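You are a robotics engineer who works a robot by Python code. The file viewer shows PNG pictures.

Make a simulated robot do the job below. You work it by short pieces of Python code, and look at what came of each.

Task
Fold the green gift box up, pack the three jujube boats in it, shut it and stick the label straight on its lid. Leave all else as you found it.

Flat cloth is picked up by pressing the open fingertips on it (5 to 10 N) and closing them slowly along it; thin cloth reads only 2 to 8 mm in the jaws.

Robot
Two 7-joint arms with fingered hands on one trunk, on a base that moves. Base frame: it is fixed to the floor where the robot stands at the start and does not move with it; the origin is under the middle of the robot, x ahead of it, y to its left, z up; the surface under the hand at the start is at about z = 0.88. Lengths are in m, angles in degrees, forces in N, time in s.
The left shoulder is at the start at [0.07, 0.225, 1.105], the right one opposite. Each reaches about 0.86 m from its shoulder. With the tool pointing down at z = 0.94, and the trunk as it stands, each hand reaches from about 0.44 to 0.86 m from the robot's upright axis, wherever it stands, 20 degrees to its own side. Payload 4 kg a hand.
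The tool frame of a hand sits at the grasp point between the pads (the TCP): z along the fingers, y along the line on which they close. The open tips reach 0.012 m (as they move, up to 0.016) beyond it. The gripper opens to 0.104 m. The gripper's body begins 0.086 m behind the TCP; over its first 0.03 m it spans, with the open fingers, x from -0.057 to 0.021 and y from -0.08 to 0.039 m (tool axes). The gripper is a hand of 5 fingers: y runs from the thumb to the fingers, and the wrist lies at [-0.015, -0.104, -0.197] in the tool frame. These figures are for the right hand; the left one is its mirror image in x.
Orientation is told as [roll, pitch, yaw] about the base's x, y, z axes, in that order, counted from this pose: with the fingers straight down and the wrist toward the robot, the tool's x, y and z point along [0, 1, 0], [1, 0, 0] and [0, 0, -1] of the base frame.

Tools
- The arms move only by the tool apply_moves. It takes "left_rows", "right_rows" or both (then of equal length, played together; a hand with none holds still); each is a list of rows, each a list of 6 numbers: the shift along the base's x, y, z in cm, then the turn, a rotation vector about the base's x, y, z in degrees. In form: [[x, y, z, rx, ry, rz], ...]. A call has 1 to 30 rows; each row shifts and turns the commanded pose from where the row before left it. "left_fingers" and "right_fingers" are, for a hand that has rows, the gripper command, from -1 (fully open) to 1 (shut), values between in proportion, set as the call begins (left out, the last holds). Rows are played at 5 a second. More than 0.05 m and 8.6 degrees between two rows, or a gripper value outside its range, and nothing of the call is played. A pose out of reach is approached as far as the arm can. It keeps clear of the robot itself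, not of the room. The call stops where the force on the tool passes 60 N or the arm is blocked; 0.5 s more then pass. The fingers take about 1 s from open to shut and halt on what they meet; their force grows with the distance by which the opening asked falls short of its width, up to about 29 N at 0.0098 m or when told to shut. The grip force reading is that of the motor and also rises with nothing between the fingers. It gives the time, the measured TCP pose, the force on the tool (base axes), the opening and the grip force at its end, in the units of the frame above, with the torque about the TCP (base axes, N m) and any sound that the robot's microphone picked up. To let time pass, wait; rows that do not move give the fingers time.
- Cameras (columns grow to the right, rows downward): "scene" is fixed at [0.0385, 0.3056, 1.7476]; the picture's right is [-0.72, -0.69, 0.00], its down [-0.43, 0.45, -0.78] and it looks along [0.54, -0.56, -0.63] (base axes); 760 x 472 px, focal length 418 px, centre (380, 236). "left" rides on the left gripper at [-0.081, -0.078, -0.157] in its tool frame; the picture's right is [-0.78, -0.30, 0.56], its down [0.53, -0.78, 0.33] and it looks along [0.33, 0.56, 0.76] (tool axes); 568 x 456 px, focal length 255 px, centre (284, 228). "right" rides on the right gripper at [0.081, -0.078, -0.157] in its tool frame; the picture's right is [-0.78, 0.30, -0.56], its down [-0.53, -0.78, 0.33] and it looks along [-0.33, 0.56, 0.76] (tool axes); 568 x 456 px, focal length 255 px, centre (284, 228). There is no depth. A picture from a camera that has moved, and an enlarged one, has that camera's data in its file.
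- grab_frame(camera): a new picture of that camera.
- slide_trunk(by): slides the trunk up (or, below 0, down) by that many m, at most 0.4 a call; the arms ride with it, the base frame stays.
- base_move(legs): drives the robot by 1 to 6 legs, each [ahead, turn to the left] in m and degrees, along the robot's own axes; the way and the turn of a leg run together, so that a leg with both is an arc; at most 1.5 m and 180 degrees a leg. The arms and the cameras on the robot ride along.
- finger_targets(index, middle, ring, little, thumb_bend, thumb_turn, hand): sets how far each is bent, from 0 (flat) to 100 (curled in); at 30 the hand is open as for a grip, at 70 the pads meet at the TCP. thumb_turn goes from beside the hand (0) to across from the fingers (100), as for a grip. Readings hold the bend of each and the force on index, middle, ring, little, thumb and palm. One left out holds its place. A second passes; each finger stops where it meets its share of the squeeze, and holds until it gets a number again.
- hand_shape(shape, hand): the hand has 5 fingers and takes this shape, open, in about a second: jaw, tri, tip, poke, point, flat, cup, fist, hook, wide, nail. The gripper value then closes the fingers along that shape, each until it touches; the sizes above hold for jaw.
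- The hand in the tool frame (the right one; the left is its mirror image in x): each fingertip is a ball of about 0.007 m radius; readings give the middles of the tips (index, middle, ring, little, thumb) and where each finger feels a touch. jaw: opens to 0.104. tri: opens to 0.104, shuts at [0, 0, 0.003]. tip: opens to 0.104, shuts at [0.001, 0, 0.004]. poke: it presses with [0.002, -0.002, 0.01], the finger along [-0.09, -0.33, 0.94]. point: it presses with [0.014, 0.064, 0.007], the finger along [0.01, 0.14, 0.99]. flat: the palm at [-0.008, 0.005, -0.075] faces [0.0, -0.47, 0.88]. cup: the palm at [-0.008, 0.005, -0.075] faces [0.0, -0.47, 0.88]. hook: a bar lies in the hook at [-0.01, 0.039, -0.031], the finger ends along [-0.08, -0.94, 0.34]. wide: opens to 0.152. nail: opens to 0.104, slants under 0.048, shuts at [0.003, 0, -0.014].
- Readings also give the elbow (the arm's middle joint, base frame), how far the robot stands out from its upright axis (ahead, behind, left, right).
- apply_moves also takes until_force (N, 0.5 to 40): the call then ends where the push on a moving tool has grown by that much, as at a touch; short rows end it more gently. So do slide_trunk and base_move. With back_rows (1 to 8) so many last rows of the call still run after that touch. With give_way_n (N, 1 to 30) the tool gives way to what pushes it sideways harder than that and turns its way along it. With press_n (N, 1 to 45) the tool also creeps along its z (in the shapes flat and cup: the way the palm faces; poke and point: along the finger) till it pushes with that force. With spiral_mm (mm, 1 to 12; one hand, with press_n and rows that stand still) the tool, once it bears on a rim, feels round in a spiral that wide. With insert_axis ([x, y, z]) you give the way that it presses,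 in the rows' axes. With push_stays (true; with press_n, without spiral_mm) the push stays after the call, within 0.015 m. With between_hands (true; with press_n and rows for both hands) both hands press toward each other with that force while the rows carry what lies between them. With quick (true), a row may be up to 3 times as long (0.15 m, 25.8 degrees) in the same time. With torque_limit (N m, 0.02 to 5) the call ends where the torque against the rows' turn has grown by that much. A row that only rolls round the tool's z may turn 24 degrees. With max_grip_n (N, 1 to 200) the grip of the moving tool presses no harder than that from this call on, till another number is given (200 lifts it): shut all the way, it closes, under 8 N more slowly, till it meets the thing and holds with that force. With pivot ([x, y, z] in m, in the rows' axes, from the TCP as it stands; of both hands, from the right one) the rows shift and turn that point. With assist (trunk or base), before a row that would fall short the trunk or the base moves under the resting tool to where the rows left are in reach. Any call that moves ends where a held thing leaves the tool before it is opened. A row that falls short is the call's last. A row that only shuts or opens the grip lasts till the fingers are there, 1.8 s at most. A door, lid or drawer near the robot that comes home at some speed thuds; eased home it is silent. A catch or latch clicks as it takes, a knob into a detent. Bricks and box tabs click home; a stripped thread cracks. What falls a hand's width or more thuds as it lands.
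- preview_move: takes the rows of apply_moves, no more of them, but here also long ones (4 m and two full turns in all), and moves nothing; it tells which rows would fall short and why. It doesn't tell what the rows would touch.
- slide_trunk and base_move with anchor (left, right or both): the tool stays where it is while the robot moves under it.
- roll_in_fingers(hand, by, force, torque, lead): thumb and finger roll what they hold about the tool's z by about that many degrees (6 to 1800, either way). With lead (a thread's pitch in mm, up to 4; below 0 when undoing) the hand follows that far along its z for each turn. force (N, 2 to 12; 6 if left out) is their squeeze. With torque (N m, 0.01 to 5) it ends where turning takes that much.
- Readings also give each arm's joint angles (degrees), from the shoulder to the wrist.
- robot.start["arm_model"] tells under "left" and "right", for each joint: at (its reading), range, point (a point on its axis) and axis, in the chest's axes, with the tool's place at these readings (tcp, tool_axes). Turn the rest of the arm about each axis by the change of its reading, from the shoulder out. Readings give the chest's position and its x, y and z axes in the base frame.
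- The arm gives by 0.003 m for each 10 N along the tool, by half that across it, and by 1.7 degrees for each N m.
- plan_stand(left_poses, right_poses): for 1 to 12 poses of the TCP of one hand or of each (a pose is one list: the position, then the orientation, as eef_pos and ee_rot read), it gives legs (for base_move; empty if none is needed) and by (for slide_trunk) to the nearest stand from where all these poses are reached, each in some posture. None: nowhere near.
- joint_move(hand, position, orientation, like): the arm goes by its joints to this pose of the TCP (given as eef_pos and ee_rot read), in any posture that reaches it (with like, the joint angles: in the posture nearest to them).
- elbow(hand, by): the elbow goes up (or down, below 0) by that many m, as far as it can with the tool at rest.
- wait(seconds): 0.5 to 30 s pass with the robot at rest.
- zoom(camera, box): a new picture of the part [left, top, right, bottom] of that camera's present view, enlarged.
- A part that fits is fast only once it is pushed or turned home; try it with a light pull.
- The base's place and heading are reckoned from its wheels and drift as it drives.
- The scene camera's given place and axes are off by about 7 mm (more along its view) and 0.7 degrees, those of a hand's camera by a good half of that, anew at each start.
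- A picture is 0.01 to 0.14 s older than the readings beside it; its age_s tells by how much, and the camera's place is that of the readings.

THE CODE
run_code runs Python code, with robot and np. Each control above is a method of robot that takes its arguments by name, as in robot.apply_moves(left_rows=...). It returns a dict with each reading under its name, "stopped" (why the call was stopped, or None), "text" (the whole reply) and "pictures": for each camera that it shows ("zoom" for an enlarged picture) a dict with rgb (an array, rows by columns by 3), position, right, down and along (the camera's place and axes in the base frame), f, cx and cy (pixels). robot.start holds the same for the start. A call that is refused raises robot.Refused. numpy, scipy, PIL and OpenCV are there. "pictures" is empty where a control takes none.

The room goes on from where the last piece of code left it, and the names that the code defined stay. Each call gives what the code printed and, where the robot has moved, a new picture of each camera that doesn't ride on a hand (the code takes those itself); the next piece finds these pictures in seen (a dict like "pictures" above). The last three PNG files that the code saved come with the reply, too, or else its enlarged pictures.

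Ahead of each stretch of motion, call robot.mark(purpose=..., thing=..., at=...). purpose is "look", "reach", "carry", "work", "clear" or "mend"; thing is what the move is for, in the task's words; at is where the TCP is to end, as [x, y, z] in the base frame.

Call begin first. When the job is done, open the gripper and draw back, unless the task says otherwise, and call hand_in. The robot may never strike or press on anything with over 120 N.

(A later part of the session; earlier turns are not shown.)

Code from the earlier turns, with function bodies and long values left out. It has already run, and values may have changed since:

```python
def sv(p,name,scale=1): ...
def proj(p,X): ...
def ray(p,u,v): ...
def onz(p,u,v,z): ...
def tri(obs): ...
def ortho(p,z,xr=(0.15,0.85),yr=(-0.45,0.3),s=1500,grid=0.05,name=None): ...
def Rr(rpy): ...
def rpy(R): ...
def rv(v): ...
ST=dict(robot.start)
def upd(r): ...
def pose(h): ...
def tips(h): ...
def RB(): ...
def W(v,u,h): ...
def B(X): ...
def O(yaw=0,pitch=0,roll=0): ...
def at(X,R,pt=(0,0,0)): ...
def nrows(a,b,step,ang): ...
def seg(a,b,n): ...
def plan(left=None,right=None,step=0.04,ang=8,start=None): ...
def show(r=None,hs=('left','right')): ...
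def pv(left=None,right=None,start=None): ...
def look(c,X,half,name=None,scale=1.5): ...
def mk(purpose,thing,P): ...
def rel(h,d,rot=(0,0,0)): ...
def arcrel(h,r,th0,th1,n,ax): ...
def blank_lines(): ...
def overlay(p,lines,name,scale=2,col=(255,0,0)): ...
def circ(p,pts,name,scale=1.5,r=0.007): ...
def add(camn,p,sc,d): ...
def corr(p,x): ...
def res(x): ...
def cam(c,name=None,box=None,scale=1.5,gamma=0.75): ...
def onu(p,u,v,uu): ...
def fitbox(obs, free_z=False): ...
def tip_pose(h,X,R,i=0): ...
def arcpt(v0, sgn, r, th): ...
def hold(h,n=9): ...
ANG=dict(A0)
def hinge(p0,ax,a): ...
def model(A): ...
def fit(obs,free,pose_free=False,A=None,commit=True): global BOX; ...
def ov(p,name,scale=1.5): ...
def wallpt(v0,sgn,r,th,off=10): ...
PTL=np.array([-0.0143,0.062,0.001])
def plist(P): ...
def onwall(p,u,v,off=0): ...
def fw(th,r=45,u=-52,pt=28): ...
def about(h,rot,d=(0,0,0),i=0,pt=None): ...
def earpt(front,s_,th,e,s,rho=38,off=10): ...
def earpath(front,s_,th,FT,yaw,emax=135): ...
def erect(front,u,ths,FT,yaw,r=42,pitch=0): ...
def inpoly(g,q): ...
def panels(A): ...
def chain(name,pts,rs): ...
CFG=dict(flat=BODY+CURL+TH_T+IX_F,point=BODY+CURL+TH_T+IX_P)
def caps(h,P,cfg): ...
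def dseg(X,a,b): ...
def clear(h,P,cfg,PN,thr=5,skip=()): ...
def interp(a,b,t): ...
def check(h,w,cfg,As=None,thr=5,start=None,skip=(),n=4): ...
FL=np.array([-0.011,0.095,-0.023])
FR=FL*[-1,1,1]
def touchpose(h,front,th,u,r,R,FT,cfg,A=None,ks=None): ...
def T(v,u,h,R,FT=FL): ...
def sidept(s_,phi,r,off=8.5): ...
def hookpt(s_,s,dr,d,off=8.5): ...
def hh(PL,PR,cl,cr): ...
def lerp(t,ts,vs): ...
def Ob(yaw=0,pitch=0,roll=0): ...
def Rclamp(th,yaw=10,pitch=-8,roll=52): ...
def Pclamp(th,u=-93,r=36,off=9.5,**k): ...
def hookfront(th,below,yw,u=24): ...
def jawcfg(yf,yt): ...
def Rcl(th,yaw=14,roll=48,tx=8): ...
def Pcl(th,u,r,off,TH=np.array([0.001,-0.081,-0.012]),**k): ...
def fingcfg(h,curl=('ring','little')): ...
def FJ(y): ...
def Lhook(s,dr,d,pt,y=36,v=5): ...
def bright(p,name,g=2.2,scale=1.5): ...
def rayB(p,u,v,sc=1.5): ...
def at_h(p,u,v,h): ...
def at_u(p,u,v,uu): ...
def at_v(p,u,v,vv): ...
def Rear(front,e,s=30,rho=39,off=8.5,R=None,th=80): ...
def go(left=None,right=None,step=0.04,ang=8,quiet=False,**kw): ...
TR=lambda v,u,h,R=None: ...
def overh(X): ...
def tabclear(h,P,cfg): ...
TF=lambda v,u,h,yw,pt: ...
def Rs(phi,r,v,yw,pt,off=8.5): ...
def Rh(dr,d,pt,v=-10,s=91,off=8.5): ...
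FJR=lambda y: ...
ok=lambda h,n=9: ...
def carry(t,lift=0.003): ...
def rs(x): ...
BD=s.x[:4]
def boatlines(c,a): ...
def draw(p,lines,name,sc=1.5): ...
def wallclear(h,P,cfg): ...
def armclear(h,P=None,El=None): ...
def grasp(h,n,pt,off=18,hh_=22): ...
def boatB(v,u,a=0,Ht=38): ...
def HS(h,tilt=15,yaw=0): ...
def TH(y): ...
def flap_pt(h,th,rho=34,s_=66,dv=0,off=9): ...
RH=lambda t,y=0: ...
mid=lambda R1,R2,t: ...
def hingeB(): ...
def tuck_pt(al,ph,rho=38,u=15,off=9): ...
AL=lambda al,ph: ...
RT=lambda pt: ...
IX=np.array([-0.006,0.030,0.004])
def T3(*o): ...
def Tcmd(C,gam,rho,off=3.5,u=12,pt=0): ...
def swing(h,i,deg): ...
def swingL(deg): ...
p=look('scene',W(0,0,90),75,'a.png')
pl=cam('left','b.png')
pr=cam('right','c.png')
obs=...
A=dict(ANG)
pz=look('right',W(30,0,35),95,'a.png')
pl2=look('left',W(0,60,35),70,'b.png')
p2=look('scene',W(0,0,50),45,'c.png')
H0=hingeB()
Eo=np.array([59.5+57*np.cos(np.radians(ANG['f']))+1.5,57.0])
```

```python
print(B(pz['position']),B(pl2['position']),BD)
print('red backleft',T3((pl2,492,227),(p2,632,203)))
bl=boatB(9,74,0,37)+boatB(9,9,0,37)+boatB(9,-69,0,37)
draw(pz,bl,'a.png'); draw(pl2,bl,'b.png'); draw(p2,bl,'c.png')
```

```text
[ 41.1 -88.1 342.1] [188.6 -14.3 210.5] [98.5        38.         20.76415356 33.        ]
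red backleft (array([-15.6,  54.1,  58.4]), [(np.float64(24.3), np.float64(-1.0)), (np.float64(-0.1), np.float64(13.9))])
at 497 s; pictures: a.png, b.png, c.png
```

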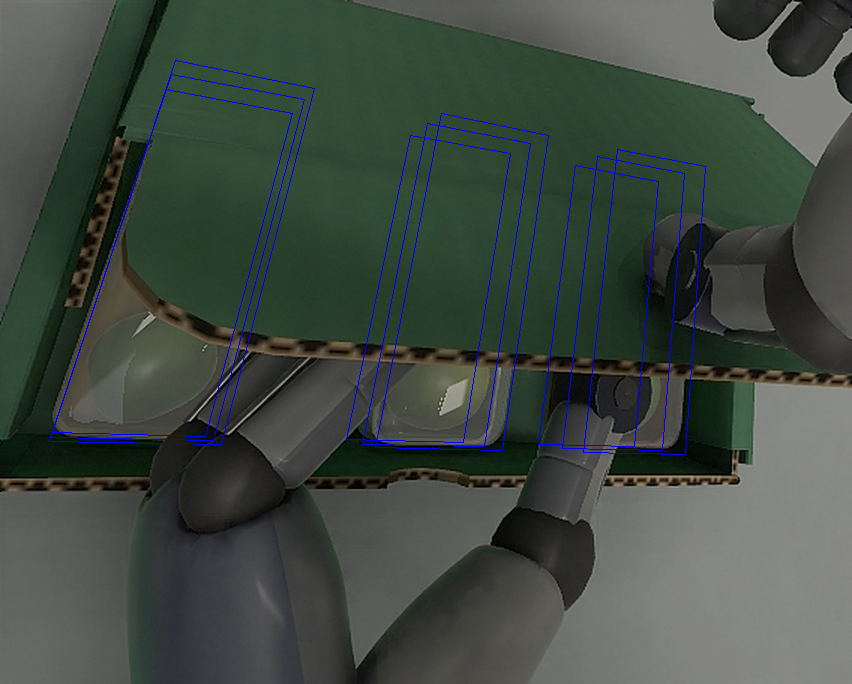

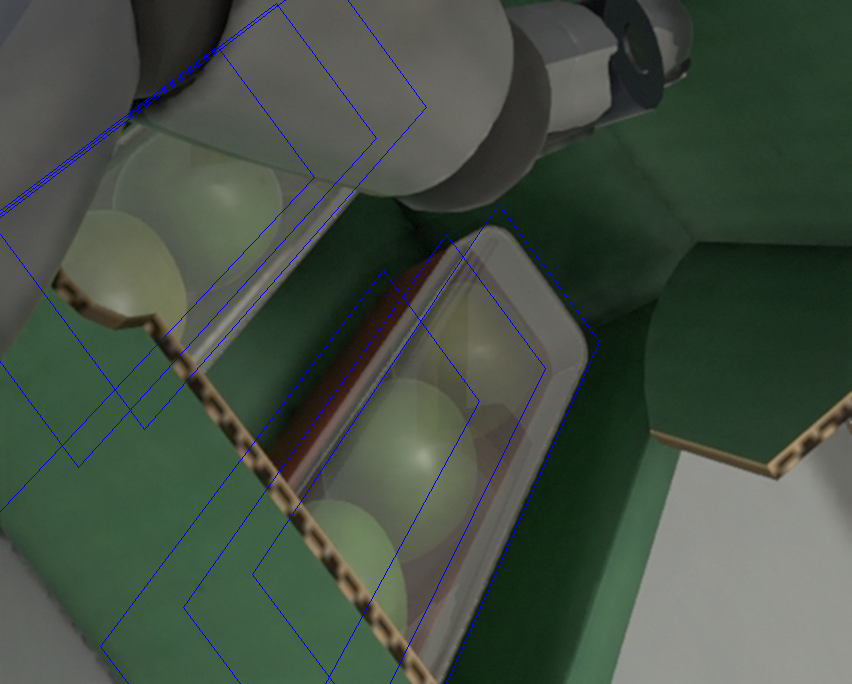

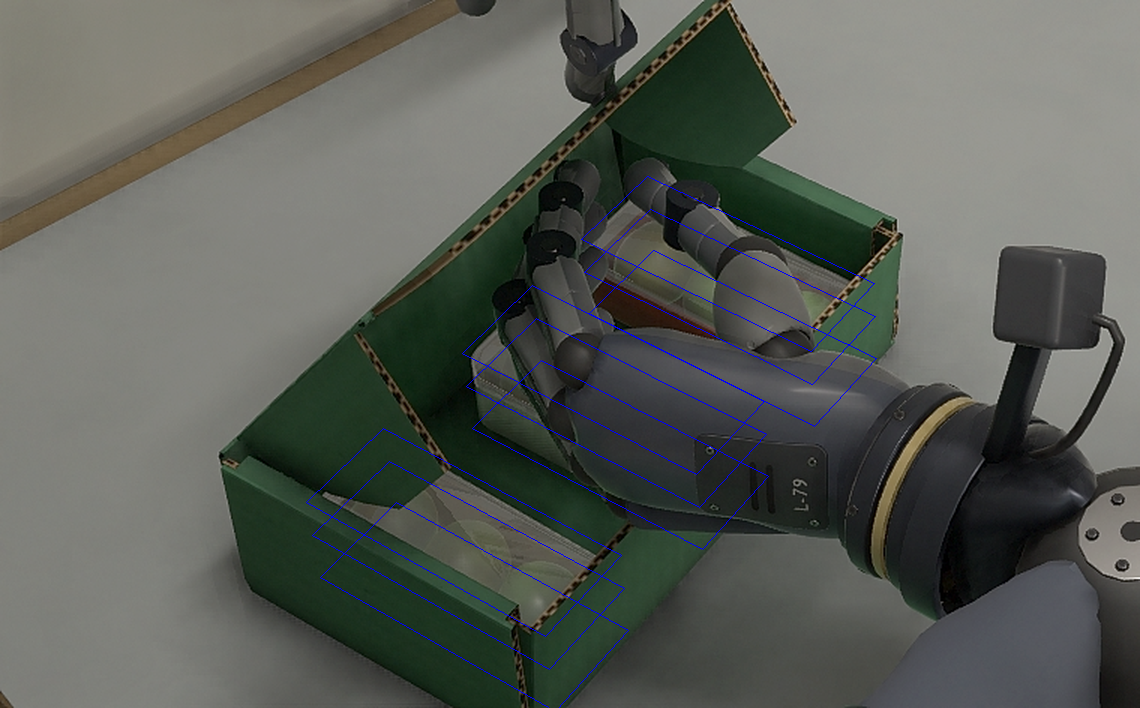

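```python
RP=O(150,-30)
Rl=pose('left')[1]; Rr0=pose('right')[1]
wl=[(W(40,0,126),mid(Rl,RP,0.08)),(W(75,0,125),mid(Rl,RP,0.45)),(W(100,15,105),RP)]
wr=[at(W(-12,0,194),mid(Rr0,O(180,0),0.3),TH(26.5)),at(W(-38,-15,204),mid(Rr0,O(180,0),0.7),TH(26.5)),at(W(-52,-40,203),O(180,0),TH(26.5))]
As=[{'l':26},{'l':20},{'l':20}]
check('left',wl,jawcfg(11,12),As=As,thr=8)
A0=dict(ANG); ANG.update(l=20)
drag=[]
for u0,u1 in ((74,65),(9,4),(-69,-62)):
    drag+=[at(W(22,u0,58),RP,PTL),at(W(22,u0,44),RP,PTL),at(W(5,u1,44),RP,PTL),at(W(9,u1,58),RP,PTL)]
check('left',drag,'point',start=wl[-1],thr=6)
ANG.update(A0)
print([hh(a,b,jawcfg(11,12),jawcfg(27,28)) for a,b in zip(wl,wr)],hh(drag[2],wr[-1],'point',jawcfg(27,28)))
rows=plan(wl+drag,wr,step=10,ang=170); r=robot.preview_move(**rows); print(r['text'].split('\n')[0])
```

```text
0 {}
1 {}
2 {}
0 {'mid-front': 4.0, 'thumb-front': -5.4}
1 {'mid-front': -7.9, 'ring-front': -3.0, 'little-front': -3.1, 'thumb-front': -8.1}
2 {'mid-front': -10.2, 'ring-front': -8.2, 'little-front': -6.1, 'thumb-front': -10.3}
3 {'mid-front': -7.1, 'ring-front': -4.6, 'little-front': 1.3, 'thumb-front': -10.7}
4 {'mid-front': -0.5, 'ring-front': 2.2, 'thumb-front': -9.5}
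5 {'mid-front': -8.0, 'ring-front': -6.6, 'little-front': -3.0, 'thumb-front': -8.1}
6 {'mid-front': -10.0, 'ring-front': -10.2, 'little-front': -6.2, 'thumb-front': -11.1, 'little-inR': 2.7}
7 {'mid-front': -7.9, 'ring-front': -4.7, 'little-front': 1.4, 'little-inR': 3.3, 'thumb-front': -11.1}
8 {'mid-front': -0.9, 'ring-front': 2.2, 'ring-inR': 5.4, 'little-outR': 4.3, 'thumb-front': -9.8, 'mid-eFR': 4.4, 'mid-inR': 5.5, 'ring-eFR': 5.6, 'ring-outR': 2.3, 'mid-outR': 2.2, 'thumb-eFR': 1.1, 'thumb-outR': 5.6, 'thumb-inR': 3.5}
9 {'thumb-front': -8.7, 'thumb-eFR': 1.1, 'thumb-outR': 5.6, 'thumb-inR': 2.7, 'mid-outR': 3.9}
10 {'mid-outR': -2.8, 'thumb-front': -10.0, 'thumb-eFR': -3.4, 'thumb-outR': 0.4, 'thumb-inR': -1.3, 'mid-eFR': 1.7, 'mid-inR': 3.0}
11 {'mid-eFR': 4.0, 'mid-outR': -1.0, 'mid-inR': 4.1, 'thumb-front': -10.7, 'thumb-eFR': -3.1, 'thumb-outR': 1.0, 'thumb-inR': -0.8}
[(np.float64(59.5), 'index', 'thumb'), (np.float64(95.3), 'index', 'thumb'), (99,)] (99,)
left hand would fall short: row 12, 13, 14, 15 (row 12: the arm would meet the robot's body; short by 0.022 m and 0.0 degrees; another posture of the arm reaches the last pose; with assist the robot looks for a place from which the rows are in reach)
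at 497 s; pictures: scene
```

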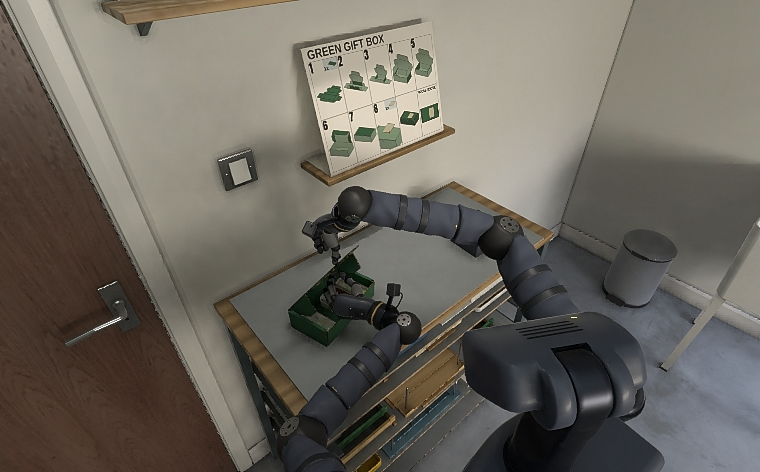

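```python
for k in CFG:
    print(k,[(n,tuple(np.round(a)),tuple(np.round(b)),r) for n,a,b,r in CFG[k]] if k=='point' else '')
A=dict(ANG); A['l']=20; PN=panels(A)
res=[]
for yw in (120,135,150,165,180):
  for pt in (-20,-15,-10,-5,0):
    for v0 in (28,36):
      R=O(yw,pt); m=[]
      for u0,u1 in ((74,65),(-69,-62)):
        c={}
        for P in (at(W(v0,u0,44),R,PTL),at(W(v0-17,u1,44),R,PTL)):
            for k,v in clear('left',P,'point',PN,12).items(): c[k]=min(c.get(k,99),v)
        m.append(min(c.items(),key=lambda x:x[1]) if c else ('',12))
      res.append((min(x[1] for x in m),yw,pt,v0,m))
for x in sorted(res,key=lambda x:-x[0])[:14]: print(x)
```

```text
flat 
point [('palm', (np.float64(10.0), np.float64(38.0), np.float64(-88.0)), (np.float64(5.0), np.float64(-45.0), np.float64(-130.0)), 16), ('palm', (np.float64(-15.0), np.float64(38.0), np.float64(-90.0)), (np.float64(-15.0), np.float64(-45.0), np.float64(-130.0)), 17), ('palm', (np.float64(-43.0), np.float64(30.0), np.float64(-94.0)), (np.float64(-35.0), np.float64(-45.0), np.float64(-130.0)), 15), ('wrist', (np.float64(-15.0), np.float64(-62.0), np.float64(-142.0)), (np.float64(-15.0), np.float64(-104.0), np.float64(-197.0)), 45), ('cam', (np.float64(81.0), np.float64(-80.0), np.float64(-160.0)), (np.float64(84.0), np.float64(-84.0), np.float64(-166.0)), 24), ('camarm', (np.float64(81.0), np.float64(-84.0), np.float64(-166.0)), (np.float64(10.0), np.float64(-85.0), np.float64(-175.0)), 10), ('mid', (np.float64(-7.0), np.float64(46.0), np.float64(-82.0)), (np.float64(-10.0), np.float64(23.0), np.float64(-43.0)), 9.5), ('mid', (np.float64(-10.0), np.float64(23.0), np.float64(-43.0)), (np.float64(-10.0), np.float64(-1.0), np.float64(-44.0)), 9), ('mid', (np.float64(-10.0), np.float64(-1.0), np.float64(-44.0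)), (np.float64(-11.0), np.float64(-7.0), np.float64(-58.0)), 7), ('ring', (np.float64(-24.0), np.float64(42.0), np.float64(-86.0)), (np.float64(-25.0), np.float64(20.0), np.float64(-48.0)), 9.5), ('ring', (np.float64(-25.0), np.float64(20.0), np.float64(-48.0)), (np.float64(-25.0), np.float64(-4.0), np.float64(-50.0)), 9), ('ring', (np.float64(-25.0), np.float64(-4.0), np.float64(-50.0)), (np.float64(-25.0), np.float64(-10.0), np.float64(-64.0)), 7), ('little', (np.float64(-45.0), np.float64(33.0), np.float64(-92.0)), (np.float64(-40.0), np.float64(15.0), np.float64(-60.0)), 9.5), ('little', (np.float64(-40.0), np.float64(15.0), np.float64(-60.0)), (np.float64(-38.0), np.float64(-4.0), np.float64(-56.0)), 9), ('little', (np.float64(-38.0), np.float64(-4.0), np.float64(-56.0)), (np.float64(-37.0), np.float64(-10.0), np.float64(-67.0)), 7), ('thumb', (np.float64(8.0), np.float64(-30.0), np.float64(-105.0)), (np.float64(15.0), np.float64(-18.0), np.float64(-48.0)), 17), ('thumb', (np.float64(15.0), np.float64(-18.0), np.float64(-48.0)), (np.float64(18.0), np.float64(8.0), np.float64(-22.0)), 10), ('thumb', (np.float64(18.0), np.float64(8.0), np.float64(-22.0)), (np.float64(18.0), np.float64(31.0), np.float64(-27.0)), 8), ('index', (np.float64(14.0), np.float64(45.0), np.float64(-81.0)), (np.float64(14.0), np.float64(58.0), np.float64(-40.0)), 9), ('index', (np.float64(14.0), np.float64(58.0), np.float64(-40.0)), (np.float64(14.0), np.float64(61.0), np.float64(-15.0)), 8.5), ('tip', (np.float64(14.0), np.float64(61.0), np.float64(-15.0)), (np.float64(14.0), np.float64(61.0), np.float64(1.0)), 7)]
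(2.7, 180, 0, 36, [('thumb-front', 2.8), ('thumb-front', 2.7)])
(2.2, 165, 0, 36, [('thumb-front', 2.2), ('thumb-front', 2.2)])
(-0.2, 150, 0, 36, [('thumb-front', -0.2), ('thumb-front', -0.2)])
(-0.7, 180, -5, 36, [('thumb-front', -0.7), ('thumb-front', -0.7)])
(-0.9, 165, -5, 36, [('thumb-front', -0.9), ('thumb-front', -0.9)])
(-0.9, 165, 0, 28, [('thumb-front', -0.9), ('thumb-front', -0.9)])
(-0.9, 180, 0, 28, [('thumb-front', -0.9), ('thumb-front', -0.9)])
(-3.3, 150, -5, 36, [('thumb-front', -3.3), ('thumb-front', -3.3)])
(-3.9, 180, -10, 36, [('thumb-front', -3.9), ('thumb-front', -3.9)])
(-4.2, 165, -10, 36, [('thumb-front', -4.2), ('thumb-front', -4.2)])
(-4.8, 180, -5, 28, [('thumb-front', -4.8), ('thumb-front', -4.8)])
(-5.2, 165, -5, 28, [('thumb-front', -5.2), ('thumb-front', -5.2)])
(-5.4, 150, -5, 28, [('thumb-front', -5.4), ('thumb-front', -5.4)])
(-5.7, 150, -10, 36, [('thumb-front', -5.7), ('thumb-front', -5.6)])
at 497 s; pictures: none, as the robot has not moved
```

```python
print([(n,tuple(int(x) for x in a),tuple(int(x) for x in b),r) for n,a,b,r in CFG['flat'] if n not in('palm','wrist','cam','camarm')])
res=[]
for yw in (120,135,150,165,180):
  for pt in (-10,0,10):
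   for ro in (-30,-15,0,15,30):
    for v0 in (26,):
      R=O(yw,pt,ro); m=[]
      for u0,u1 in ((74,65),(-69,-62)):
        c={}
        for P in (at(W(v0,u0,44),R,FL),at(W(v0-17,u1,44),R,FL)):
            for k,v in clear('left',P,'flat',PN,12).items(): c[k]=min(c.get(k,99),v)
        m.append(min(c.items(),key=lambda x:x[1]) if c else ('',12))
      low={}
      for n,a,b,r_ in caps('left',P,'flat'): low[n]=round(min(low.get(n,999),a[2]-r_,b[2]-r_))
      res.append((min(x[1] for x in m),yw,pt,ro,m,{k:low[k] for k in low if k in('index','tip','mid','ring','little','thumb')}))
for x in sorted(res,key=lambda x:-x[0])[:16]: print(x)
```

```text
[('mid', (-7, 46, -82), (-10, 23, -43), 9.5), ('mid', (-10, 23, -43), (-10, -1, -44), 9), ('mid', (-10, -1, -44), (-11, -7, -58), 7), ('ring', (-24, 42, -86), (-25, 20, -48), 9.5), ('ring', (-25, 20, -48), (-25, -4, -50), 9), ('ring', (-25, -4, -50), (-25, -10, -64), 7), ('little', (-45, 33, -92), (-40, 15, -60), 9.5), ('little', (-40, 15, -60), (-38, -4, -56), 9), ('little', (-38, -4, -56), (-37, -10, -67), 7), ('thumb', (8, -30, -105), (15, -18, -48), 17), ('thumb', (15, -18, -48), (18, 8, -22), 10), ('thumb', (18, 8, -22), (18, 31, -27), 8), ('index', (13, 45, -81), (12, 70, -51), 9), ('index', (12, 70, -51), (11, 85, -33), 8.5), ('tip', (11, 85, -33), (11, 95, -23), 7)]
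(1.4, 180, -10, -15, [('thumb-front', 1.4), ('thumb-front', 1.5)], {'mid': 33, 'ring': 34, 'little': 37, 'thumb': 20, 'index': 43, 'tip': 37})
(1.3, 180, -10, 0, [('thumb-front', 1.3), ('thumb-front', 1.4)], {'mid': 39, 'ring': 44, 'little': 50, 'thumb': 18, 'index': 44, 'tip': 37})
(1.1, 180, -10, 15, [('thumb-front', 1.2), ('thumb-front', 1.1)], {'mid': 44, 'ring': 53, 'little': 62, 'thumb': 16, 'index': 43, 'tip': 37})
(1.1, 180, 0, 30, [('index-inL', 1.2), ('thumb-front', 1.1)], {'mid': 62, 'ring': 74, 'little': 88, 'thumb': 30, 'index': 44, 'tip': 37})
(1.0, 165, 0, 30, [('thumb-front', 1.0), ('thumb-front', 1.1)], {'mid': 62, 'ring': 74, 'little': 88, 'thumb': 30, 'index': 44, 'tip': 37})
(0.9, 165, -10, 15, [('thumb-front', 0.9), ('index-front', 1.2)], {'mid': 44, 'ring': 53, 'little': 62, 'thumb': 16, 'index': 43, 'tip': 37})
(0.9, 180, 0, 15, [('thumb-front', 0.9), ('thumb-front', 1.2)], {'mid': 59, 'ring': 68, 'little': 80, 'thumb': 31, 'index': 45, 'tip': 37})
(0.8, 165, 0, 15, [('thumb-front', 0.8), ('thumb-front', 0.8)], {'mid': 59, 'ring': 68, 'little': 80, 'thumb': 31, 'index': 45, 'tip': 37})
(0.8, 180, 0, -15, [('thumb-front', 0.8), ('thumb-front', 0.8)], {'mid': 48, 'ring': 49, 'little': 54, 'thumb': 35, 'index': 45, 'tip': 37})
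(0.8, 180, 0, 0, [('thumb-front', 0.9), ('thumb-front', 0.8)], {'mid': 55, 'ring': 60, 'little': 68, 'thumb': 33, 'index': 46, 'tip': 37})
(0.6, 180, 0, -30, [('thumb-front', 0.6), ('mid-front', 0.7)], {'mid': 41, 'ring': 38, 'little': 39, 'thumb': 37, 'index': 44, 'tip': 37})
(0.4, 165, 0, 0, [('thumb-front', 0.5), ('thumb-front', 0.4)], {'mid': 55, 'ring': 60, 'little': 68, 'thumb': 33, 'index': 46, 'tip': 37})
(-0.2, 180, 10, -30, [('thumb-front', -0.2), ('thumb-front', -0.2)], {'mid': 54, 'ring': 51, 'little': 55, 'thumb': 52, 'index': 46, 'tip': 37})
(-0.6, 180, 10, 30, [('thumb-front', -0.6), ('thumb-front', -0.6)], {'mid': 74, 'ring': 87, 'little': 104, 'thumb': 45, 'index': 46, 'tip': 37})
(-0.7, 180, 10, -15, [('thumb-front', -0.7), ('thumb-front', -0.7)], {'mid': 61, 'ring': 62, 'little': 71, 'thumb': 50, 'index': 47, 'tip': 37})
(-0.8, 165, 10, 30, [('thumb-front', -0.8), ('thumb-front', -0.7)], {'mid': 74, 'ring': 87, 'little': 104, 'thumb': 45, 'index': 46, 'tip': 37})
at 497 s; pictures: none, as the robot has not moved
```

```python
RP=O(165,0,15)
wl=[(W(45,2,126),mid(Rl,RP,0.10)),(W(90,8,120),mid(Rl,RP,0.5)),(W(125,30,85),RP)]
check('left',wl,jawcfg(35,36),As=As,thr=8)
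drag=[]
for u0,u1 in ((74,65),(9,4),(-69,-62)):
    drag+=[at(W(26,u0,58),RP,FL),at(W(26,u0,44),RP,FL),at(W(9,u1,44),RP,FL),at(W(12,u1,58),RP,FL)]
print([hh(a,b,jawcfg(35,36),jawcfg(27,28)) for a,b in zip(wl,wr)],[hh(drag[i],wr[-1],'flat',jawcfg(27,28)) for i in (2,6,10)])
rows=plan(wl+drag,wr,step=10,ang=170); r=robot.preview_move(**rows); print(r['text'].split('\n')[0])
if r['text'].startswith('every'):
    mk('mend','jujube boats that slid forward',wl[-1])
    r=go(left=wl[:1],right=wr[:1],step=0.02,quiet=True)
    if not r['stopped']: r=go(left=wl[1:],right=wr[1:],left_fingers=-0.1)
    print(ST['left_elbow'])
p=look('scene',W(0,0,90),75,'a.png'); pr=cam('right','c.png')
```

```text
0 {'index-lid': 0.7}
1 {}
2 {}
[(np.float64(54.5), 'index', 'thumb'), (np.float64(89.0), 'index', 'thumb'), (99,)] [(99,), (99,), (99,)]
left hand would fall short: row 3, 4, 5, 6, 7, 8, 9, 10, 11, 12, 13, 14, 15 (row 3: the arm would meet the robot's body; short by 0.035 m and 38.0 degrees; another posture of the arm reaches the last pose; with assist the robot looks for a place from which the rows are in reach)
at 497 s; pictures: scene, a.png, c.png
```

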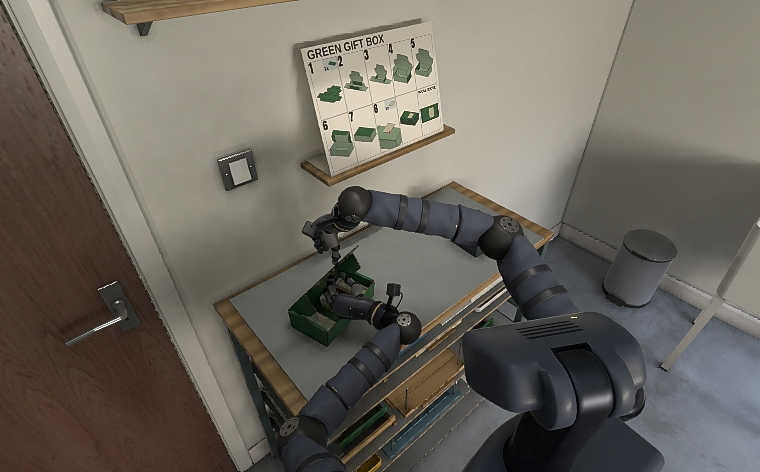

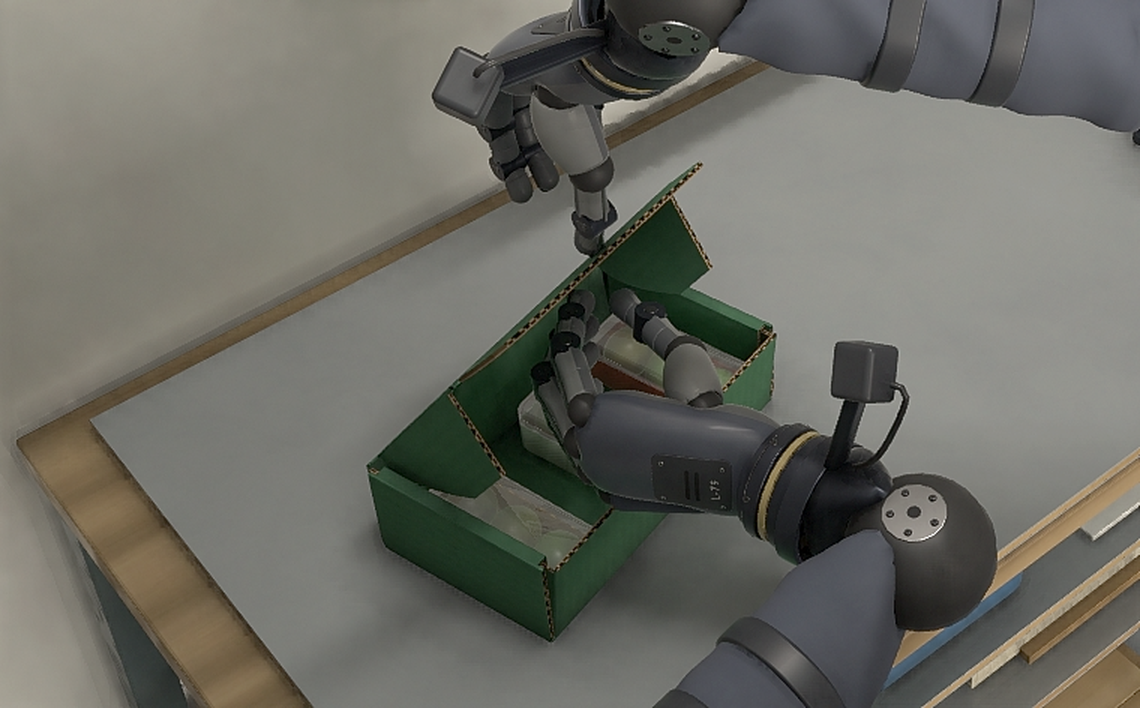

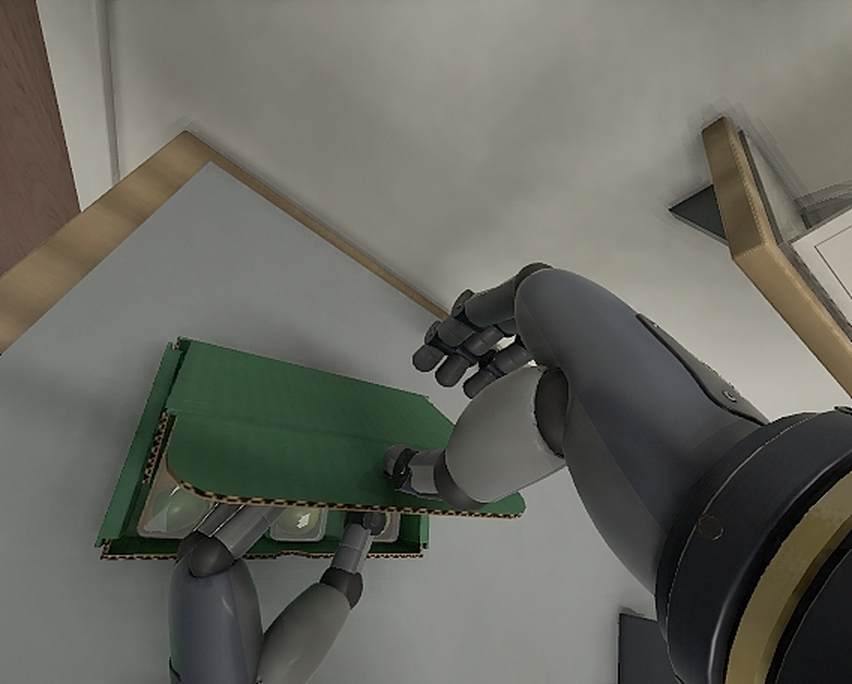

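```python
CFG['flat2']=[c for c in CFG['flat'] if c[0]!='thumb']+[('thumb',np.array([15,-30,-105.]),np.array([40,20,-65.]),12)]
for yw,ro in ((120,15),(130,15),(140,15),(150,15),(140,25)):
    RP=O(yw,0,ro)
    P3=at(W(40,55,95),RP,FL)
    wl=[(W(45,2,126),mid(Rl,RP,0.10)),(W(80,-5,120),mid(Rl,RP,0.5)),P3]
    drag=[]
    for u0,u1 in ((74,65),(9,4),(-69,-62)):
        drag+=[at(W(26,u0,58),RP,FL),at(W(26,u0,44),RP,FL),at(W(9,u1,44),RP,FL),at(W(12,u1,58),RP,FL)]
    rows=plan(wl+drag,wr,step=10,ang=170); r=robot.preview_move(**rows); print(yw,ro,r['text'].split('\n')[0][:260])
    print('   ',[clear('left',drag[i],'flat2',PN,6) for i in (1,2,9,10)])
```

```text
120 15 left hand would fall short: row 3, 4, 5, 6, 7, 8, 9, 10, 11, 12, 13, 14, 15 (row 3: the arm would meet the robot's body; short by 0.052 m and 68.0 degrees; another posture of the arm reaches the last pose; with assist the robot looks for a place from which the
    [{'mid-front': 2.9}, {}, {'index-inR': 5.0}, {}]
130 15 left hand would fall short: row 3, 4, 5, 6, 7, 8, 9, 10, 11, 12, 13, 14, 15 (row 3: the arm would meet the robot's body; short by 0.043 m and 57.0 degrees; another posture of the arm reaches the last pose; with assist the robot looks for a place from which the
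    [{'mid-front': 1.7}, {'mid-front': 3.3}, {}, {}]
140 15 left hand would fall short: row 3, 4, 5, 6, 7, 8, 9, 10, 11, 12, 13, 14, 15 (row 3: the arm would meet the robot's body; short by 0.036 m and 45.0 degrees; another posture of the arm reaches the last pose; with assist the robot looks for a place from which the
    [{'mid-front': 3.7}, {'mid-front': 4.7}, {}, {}]
150 15 left hand would fall short: row 3, 4, 5, 6, 7, 8, 9, 10, 11, 12, 13, 14, 15 (row 3: the arm would meet the robot's body; short by 0.032 m and 36.0 degrees; another posture of the arm reaches the last pose; with assist the robot looks for a place from which the
    [{}, {'mid-front': 1.3}, {}, {'mid-front': 5.1, 'mid-eFR': 5.9, 'mid-outR': 2.0}]
140 25 left hand would fall short: row 3, 4, 5, 6, 7, 8, 9, 10, 11, 12, 13, 14, 15 (row 3: the arm would meet the robot's body; short by 0.022 m and 31.0 degrees; another posture of the arm reaches the last pose; with assist the robot looks for a place from which the
    [{'index-front': 5.4}, {'mid-front': 4.6}, {'index-front': 5.5}, {}]
at 497 s; pictures: scene
```

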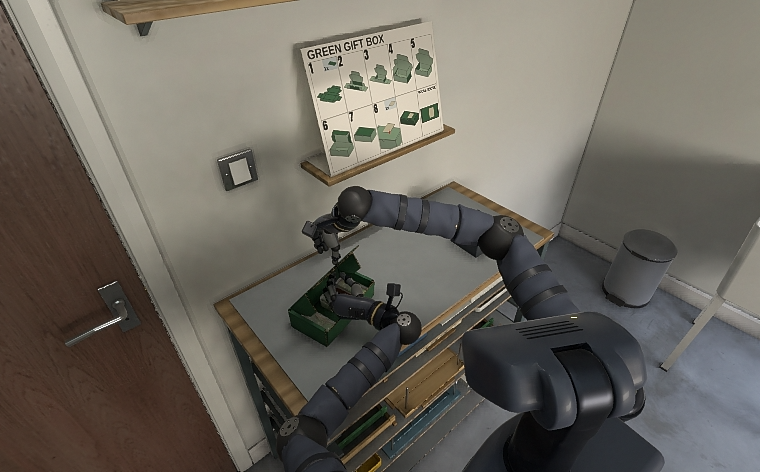

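```python
RP=O(190,0,-15)
BR=rv(RB()@[0,-15,0])@O(90,-25)
UB=-28
Pb=at(W(-70.5,UB,48),BR,IX); print('brace thumb',B(Pb[0]+BR@TH(30)))
HL=HS('left',20,5)
sB=[(W(45,0,126),mid(Rl,HL,0.1)),(W(95,-55,128),mid(Rl,HL,0.5)),(W(85,-150,125),HL),(W(0,-195,115),mid(HL,BR,0.5)),(W(-95,-170,85),mid(HL,BR,0.92)),(W(-108,-110,55),BR),(Pb[0]+RB()@[-0.014,0,0.002],BR),Pb]
wr=[at(W(3,3,197),Rr0,TH(26.5)),at(W(0,3,225),mid(Rr0,RP,0.15),TH(26.5)),(W(15,10,240),mid(Rr0,RP,0.35)),(W(75,20,235),mid(Rr0,RP,0.6)),(W(120,35,190),mid(Rr0,RP,0.9)),at(W(40,62,120),RP,FR)]
As=[{'l':28},{'l':20}]+[{'l':20}]*6
check('left',sB[:2],jawcfg(11,12),As=As,thr=8); A0=dict(ANG); ANG['l']=20; check('left',sB[2:],jawcfg(30,31),start=sB[1],thr=10)
print('R'); check('right',wr[1:],jawcfg(27,28),start=wr[0],thr=8)
drag=[]
for u0,u1 in ((74,65),(9,4),(-69,-62)):
    drag+=[at(W(26,u0,58),RP,FR),at(W(26,u0,44),RP,FR),at(W(9,u1,44),RP,FR),at(W(12,u1,58),RP,FR)]
check('right',drag,'flat2',start=wr[-1],thr=6)
ANG.update(A0)
print([hh(a,b,jawcfg(20,21),jawcfg(27,28)) for a,b in zip(sB,wr)])
rows=plan(sB,wr+[wr[-1]]*2+drag,step=10,ang=170); r=robot.preview_move(**rows); print(r['text'].split('\n')[:2])
```

```text
brace thumb [-69.9 -83.7  22.4]
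0 {}
1 {}
0 {}
1 {}
2 {}
3 {}
4 {}
5 {'index-back': 1.1, 'thumb-back': 0.7, 'thumb-eBR': 2.7, 'index-lid': 4.0, 'thumb-outR': 5.0, 'thumb-lid': 9.6, 'thumb-dR': 9.6, 'thumb-inR': 9.5}
R
0 {'thumb-tuck': 0.1}
1 {}
2 {}
3 {}
4 {}
0 {}
1 {}
2 {}
3 {}
4 {}
5 {}
6 {}
7 {}
8 {}
9 {}
10 {}
11 {}
[(np.float64(56.5), 'index', 'thumb'), (99,), (99,), (99,), (99,), (99,)]
['left hand would fall short: row 3, 4, 5, 6, 7, 8, 9, 10, 11, 12, 13, 14, 15, 16, 17, 18, 19, 20 (row 3: joint 5 at its end (1 is at the shoulder); short by 0.06 m and 15.0 degrees; another posture of the arm reaches the last pose; with assist the robot looks for a place from which the rows are in reach)', 'left fingertips at the last pose, as now bent (base frame): [[0.71, -0.102, 0.93], [0.726, -0.098, 0.925], [0.742, -0.095, 0.924], [0.758, -0.088, 0.932], [0.71, -0.081, 0.92]]']
at 497 s; pictures: scene
```

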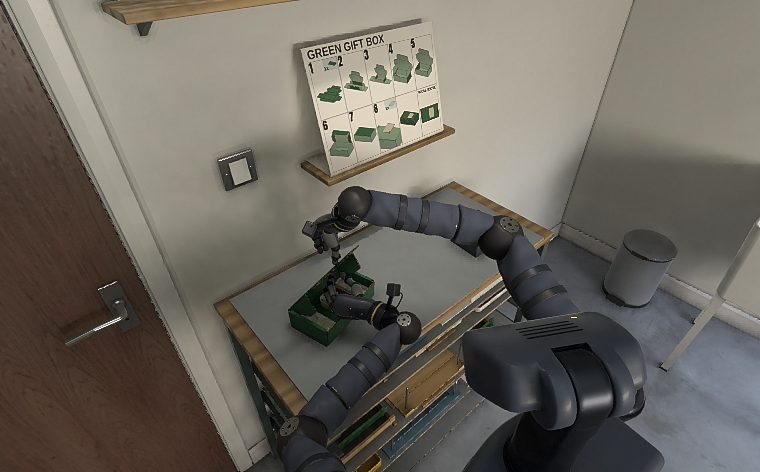

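```python
def tryL(w,name):
    rows=plan(w,None,step=10,ang=170); r=robot.preview_move(**rows); t=r['text'].split('\n')[0]; print(name,t[:230]); return t.startswith('every')
tail=[(W(-95,-170,85),BR),(W(-108,-110,55),BR),(Pb[0]+RB()@[-0.014,0,0.002],BR),Pb]
print([(j['at'],j['range']) for j in robot.start['arm_model']['left']['joints']] if 'joints' in robot.start['arm_model']['left'] else robot.start['arm_model']['left'].keys())
opts={}
for nm,Rm in (('h0',HS('left',0,-10)),('h0b',HS('left',0,-30)),('h10',HS('left',10,-25)),('h-10',HS('left',-8,-20)),('o90',O(90,0)),('o70',O(70,-25))):
    w=[(W(50,0,126),mid(Rl,Rm,0.12)),(W(100,-30,130),mid(Rl,Rm,0.55)),(W(100,-90,130),Rm),(W(60,-170,120),mid(Rm,BR,0.5)),(W(-20,-185,105),mid(Rm,BR,0.9))]+tail
    opts[nm]=w; tryL(w,nm)
```

```text
dict_keys(['at', 'range', 'point', 'axis', 'slides', 'tcp', 'tool_axes'])
h0 every row is in reach
h0b every row is in reach
h10 left hand would fall short: row 2, 3, 4, 5, 6, 7, 8 (row 2: joint 5 at its end (1 is at the shoulder); short by 0.005 m and 3.0 degrees; another posture of the arm reaches the last pose; with assist the robot looks for a place fro
h-10 every row is in reach
o90 left hand would fall short: row 2, 3, 4, 5, 6, 7, 8, 9 (row 2: joint 5 at its end (1 is at the shoulder); short by 0.027 m and 31.0 degrees; another posture of the arm reaches the last pose; with assist the robot looks for a place
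o70 every row is in reach
at 497 s; pictures: scene
```

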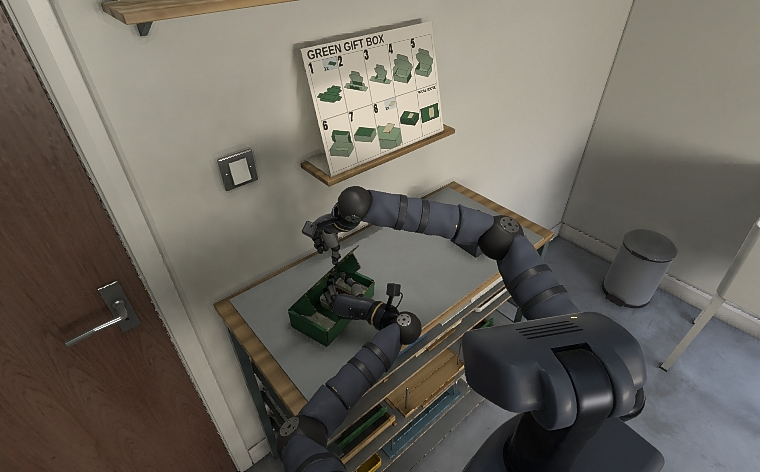

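```python
Rm=HS('left',0,-10)
sB=[(W(50,0,128),mid(Rl,Rm,0.12)),(W(100,-30,138),mid(Rl,Rm,0.55)),(W(100,-90,140),Rm),(W(60,-170,128),mid(Rm,BR,0.5)),(W(-20,-185,108),mid(Rm,BR,0.9))]+tail
check('left',sB[:3],jawcfg(11,12),As=As,thr=8)
print([hh(a,b,jawcfg(20,21),jawcfg(27,28)) for a,b in zip(sB,wr)])
rows=plan(sB,wr+[wr[-1]]*3+drag,step=10,ang=170); r=robot.preview_move(**rows); print(r['text'].split('\n')[0])
if r['text'].startswith('every'):
    mk('mend','jujube boats that slid forward',wr[-1])
    r=go(left=sB[:3],right=wr[:3],step=0.03)
    print(ST['left_elbow'])
p=look('scene',W(0,0,90),75,'a.png'); pr=cam('right','c.png')
```

```text
0 {}
1 {}
2 {}
[(np.float64(56.5), 'index', 'thumb'), (99,), (99,), (99,), (99,), (99,)]
every row is in reach
stopped: None t 499.6
  > left joints allow a turn about the tool's z of: [340.0, -10.0]
  > right joints allow a turn about the tool's z of: [80.0, -70.0]
left tcpB [ 98.2 -91.3 139.4] rot [-90.0, -0.3, 0.4] F(box) [-0.3 -0.7 -0.1] gap 0.0063 ff [0.0, 0.1, 0.0, 0.1, 0.1, 0.0]
   index [ 87.6 -84.4 145.3] mid [ 88.3 -85.9 128.5] thumb [109.5 -89.2 138.9] q [72.5, 50.0, -87.5, 122.7, 158.9, 30.4, 6.3]
right tcpB [ 12.7  10.2 242.3] rot [-5.2, -1.1, 2.4] F(box) [ 0.2  0.8 -0.3] gap 0.0398 ff [0.0, 0.0, 0.0, 0.0, 0.1, 0.0]
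   index [-14.7   8.2 237.6] mid [-12.2  25.2 240.6] thumb [ 40.4   6.6 238.3] q [112.4, 19.5, -85.0, 71.5, 78.2, -82.1, 38.9]
[0.3741, 0.4168, 1.0346]
at 500 s; pictures: scene, a.png, c.png
```

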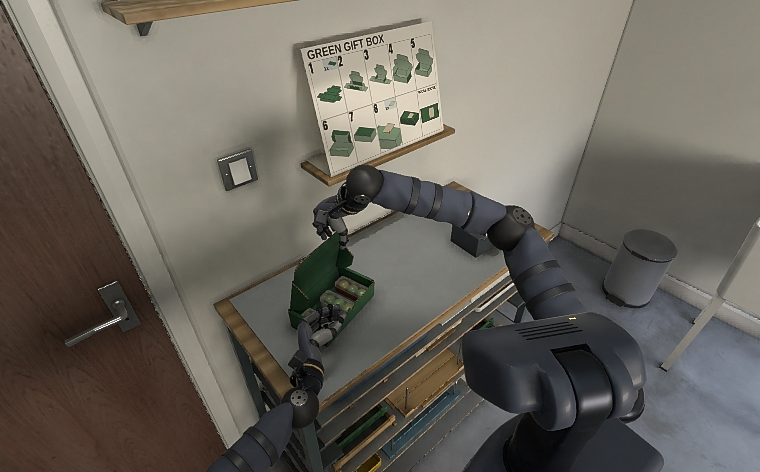

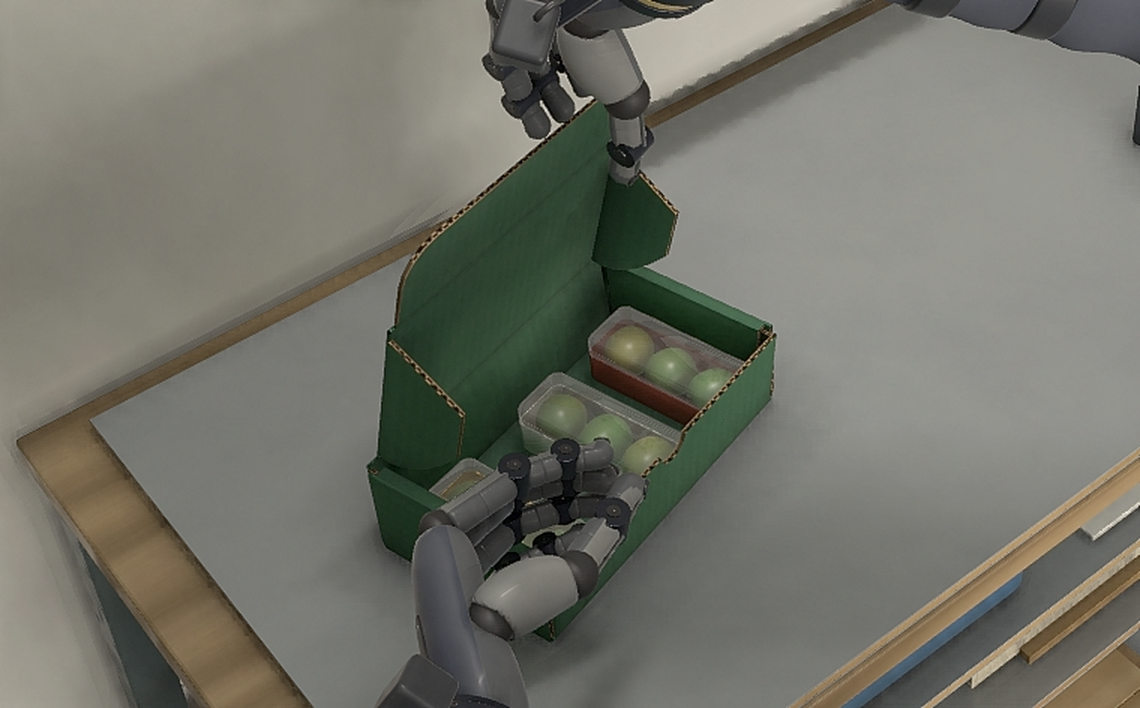

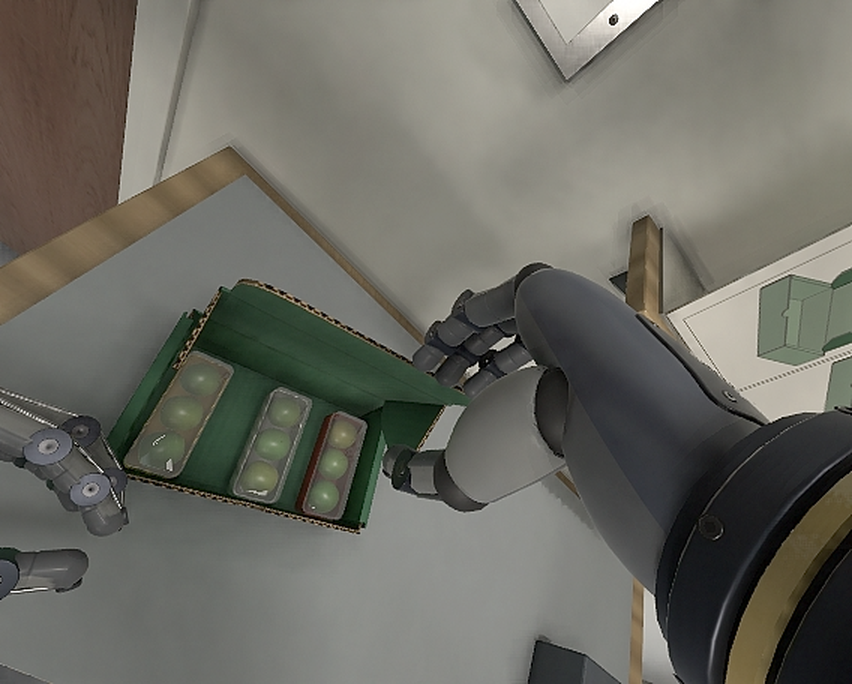

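```python
obs=[(p,1.5,{'FtopL':(773,333),'cFR':(552,639),'BtopR':(370,466),'cBR':(385,546),'lidtipR':(391,328),'dR1':(462,415),'dL1':(676,213),'cFL':(770,398)}),
       (pr,1.5,{'FtopL':(360,531),'lidtipR':(222,289),'dR1':(177,366)})]
a=fit(obs,['l','dL','dR'],True)
Pb=at(W(-70.5,UB,48),BR,IX); sB[-2:]=[(Pb[0]+RB()@[-0.014,0,0.002],BR),Pb]
wl2=sB[3:]; wr2=[wr[3],wr[4],interp(wr[4],wr[5],0.5),wr[5],wr[5],wr[5]]
mk('mend','jujube boats that slid forward',wr[-1])
r=go(left=wl2[:-1],right=wr2[:-1],left_fingers=0.15,right_fingers=-0.1,quiet=True)
if not r['stopped']: r=go(left=wl2[-1:],step=0.006)
if not r['stopped']:
    r=upd(robot.finger_targets(index=0,middle=100,ring=100,little=100,thumb_bend=0,thumb_turn=0,hand='right')); show(r,['right']); print(ST['right_fingertips'],ST['right_bend'],ST['left_elbow'])
p=look('scene',W(0,0,70),75,'a.png'); pl=cam('left','b.png'); pr=cam('right','c.png')
```

```text
{'l': 16.1, 'dL': 94.7, 'dR': 90.6} c [ 0.6516 -0.1575  0.8905] yaw 190.3 res [ 0.2  0.3  1.4 -1.5 -0.6  0.5  0.2 -3.9 -0.8  2.6 -0.4 -0.1 -0.  -0.
 -0.1  0.7  0.3  0.1 -0.1  0.3  0.1  0.1]
stopped: None t 505.1
  > left joints allow a turn about the tool's z of: [0.0, -130.0]
left tcpB [-74.9 -57.1  38.3] rot [-16.4, -24.3, -72.9] F(box) [-0.5 -0.3 -0.2] gap 0.0434 ff [0.1, 0.1, 0.1, 0.1, 0.0, 0.1]
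   index [-71.1 -29.3  48.2] mid [-87.3 -29.8  43.4] thumb [-70.5 -83.1  23.8] q [78.6, 12.5, -63.7, 31.2, 123.2, -66.4, -57.4]
stopped: None t 506.4
right tcpB [130.2  93.9 102.7] rot [-15.0, -0.2, 20.1] F(box) [0.9 0.7 0.1] gap 0.0908 ff [0.0, 0.0, 0.2, 0.0, 0.0, 0.0]
   index [83.3 78.4 97.9] mid [104.8 100.6 104.9] thumb [187.2  97.9  99.9] q [102.1, 49.7, -90.4, 109.9, 69.3, -70.3, 29.5]
[[0.0083, 0.0489, 0.003], [-0.0111, 0.0239, 0.0008], [-0.0299, 0.0239, -0.0012], [-0.044, 0.0276, -0.0094], [0.0063, -0.0568, 0.001]] [39.0, 58.0, 58.0, 54.0, 38.0, 97.0] [0.4428, 0.2125, 1.0508]
at 506 s; pictures: scene, a.png, b.png, c.png
```

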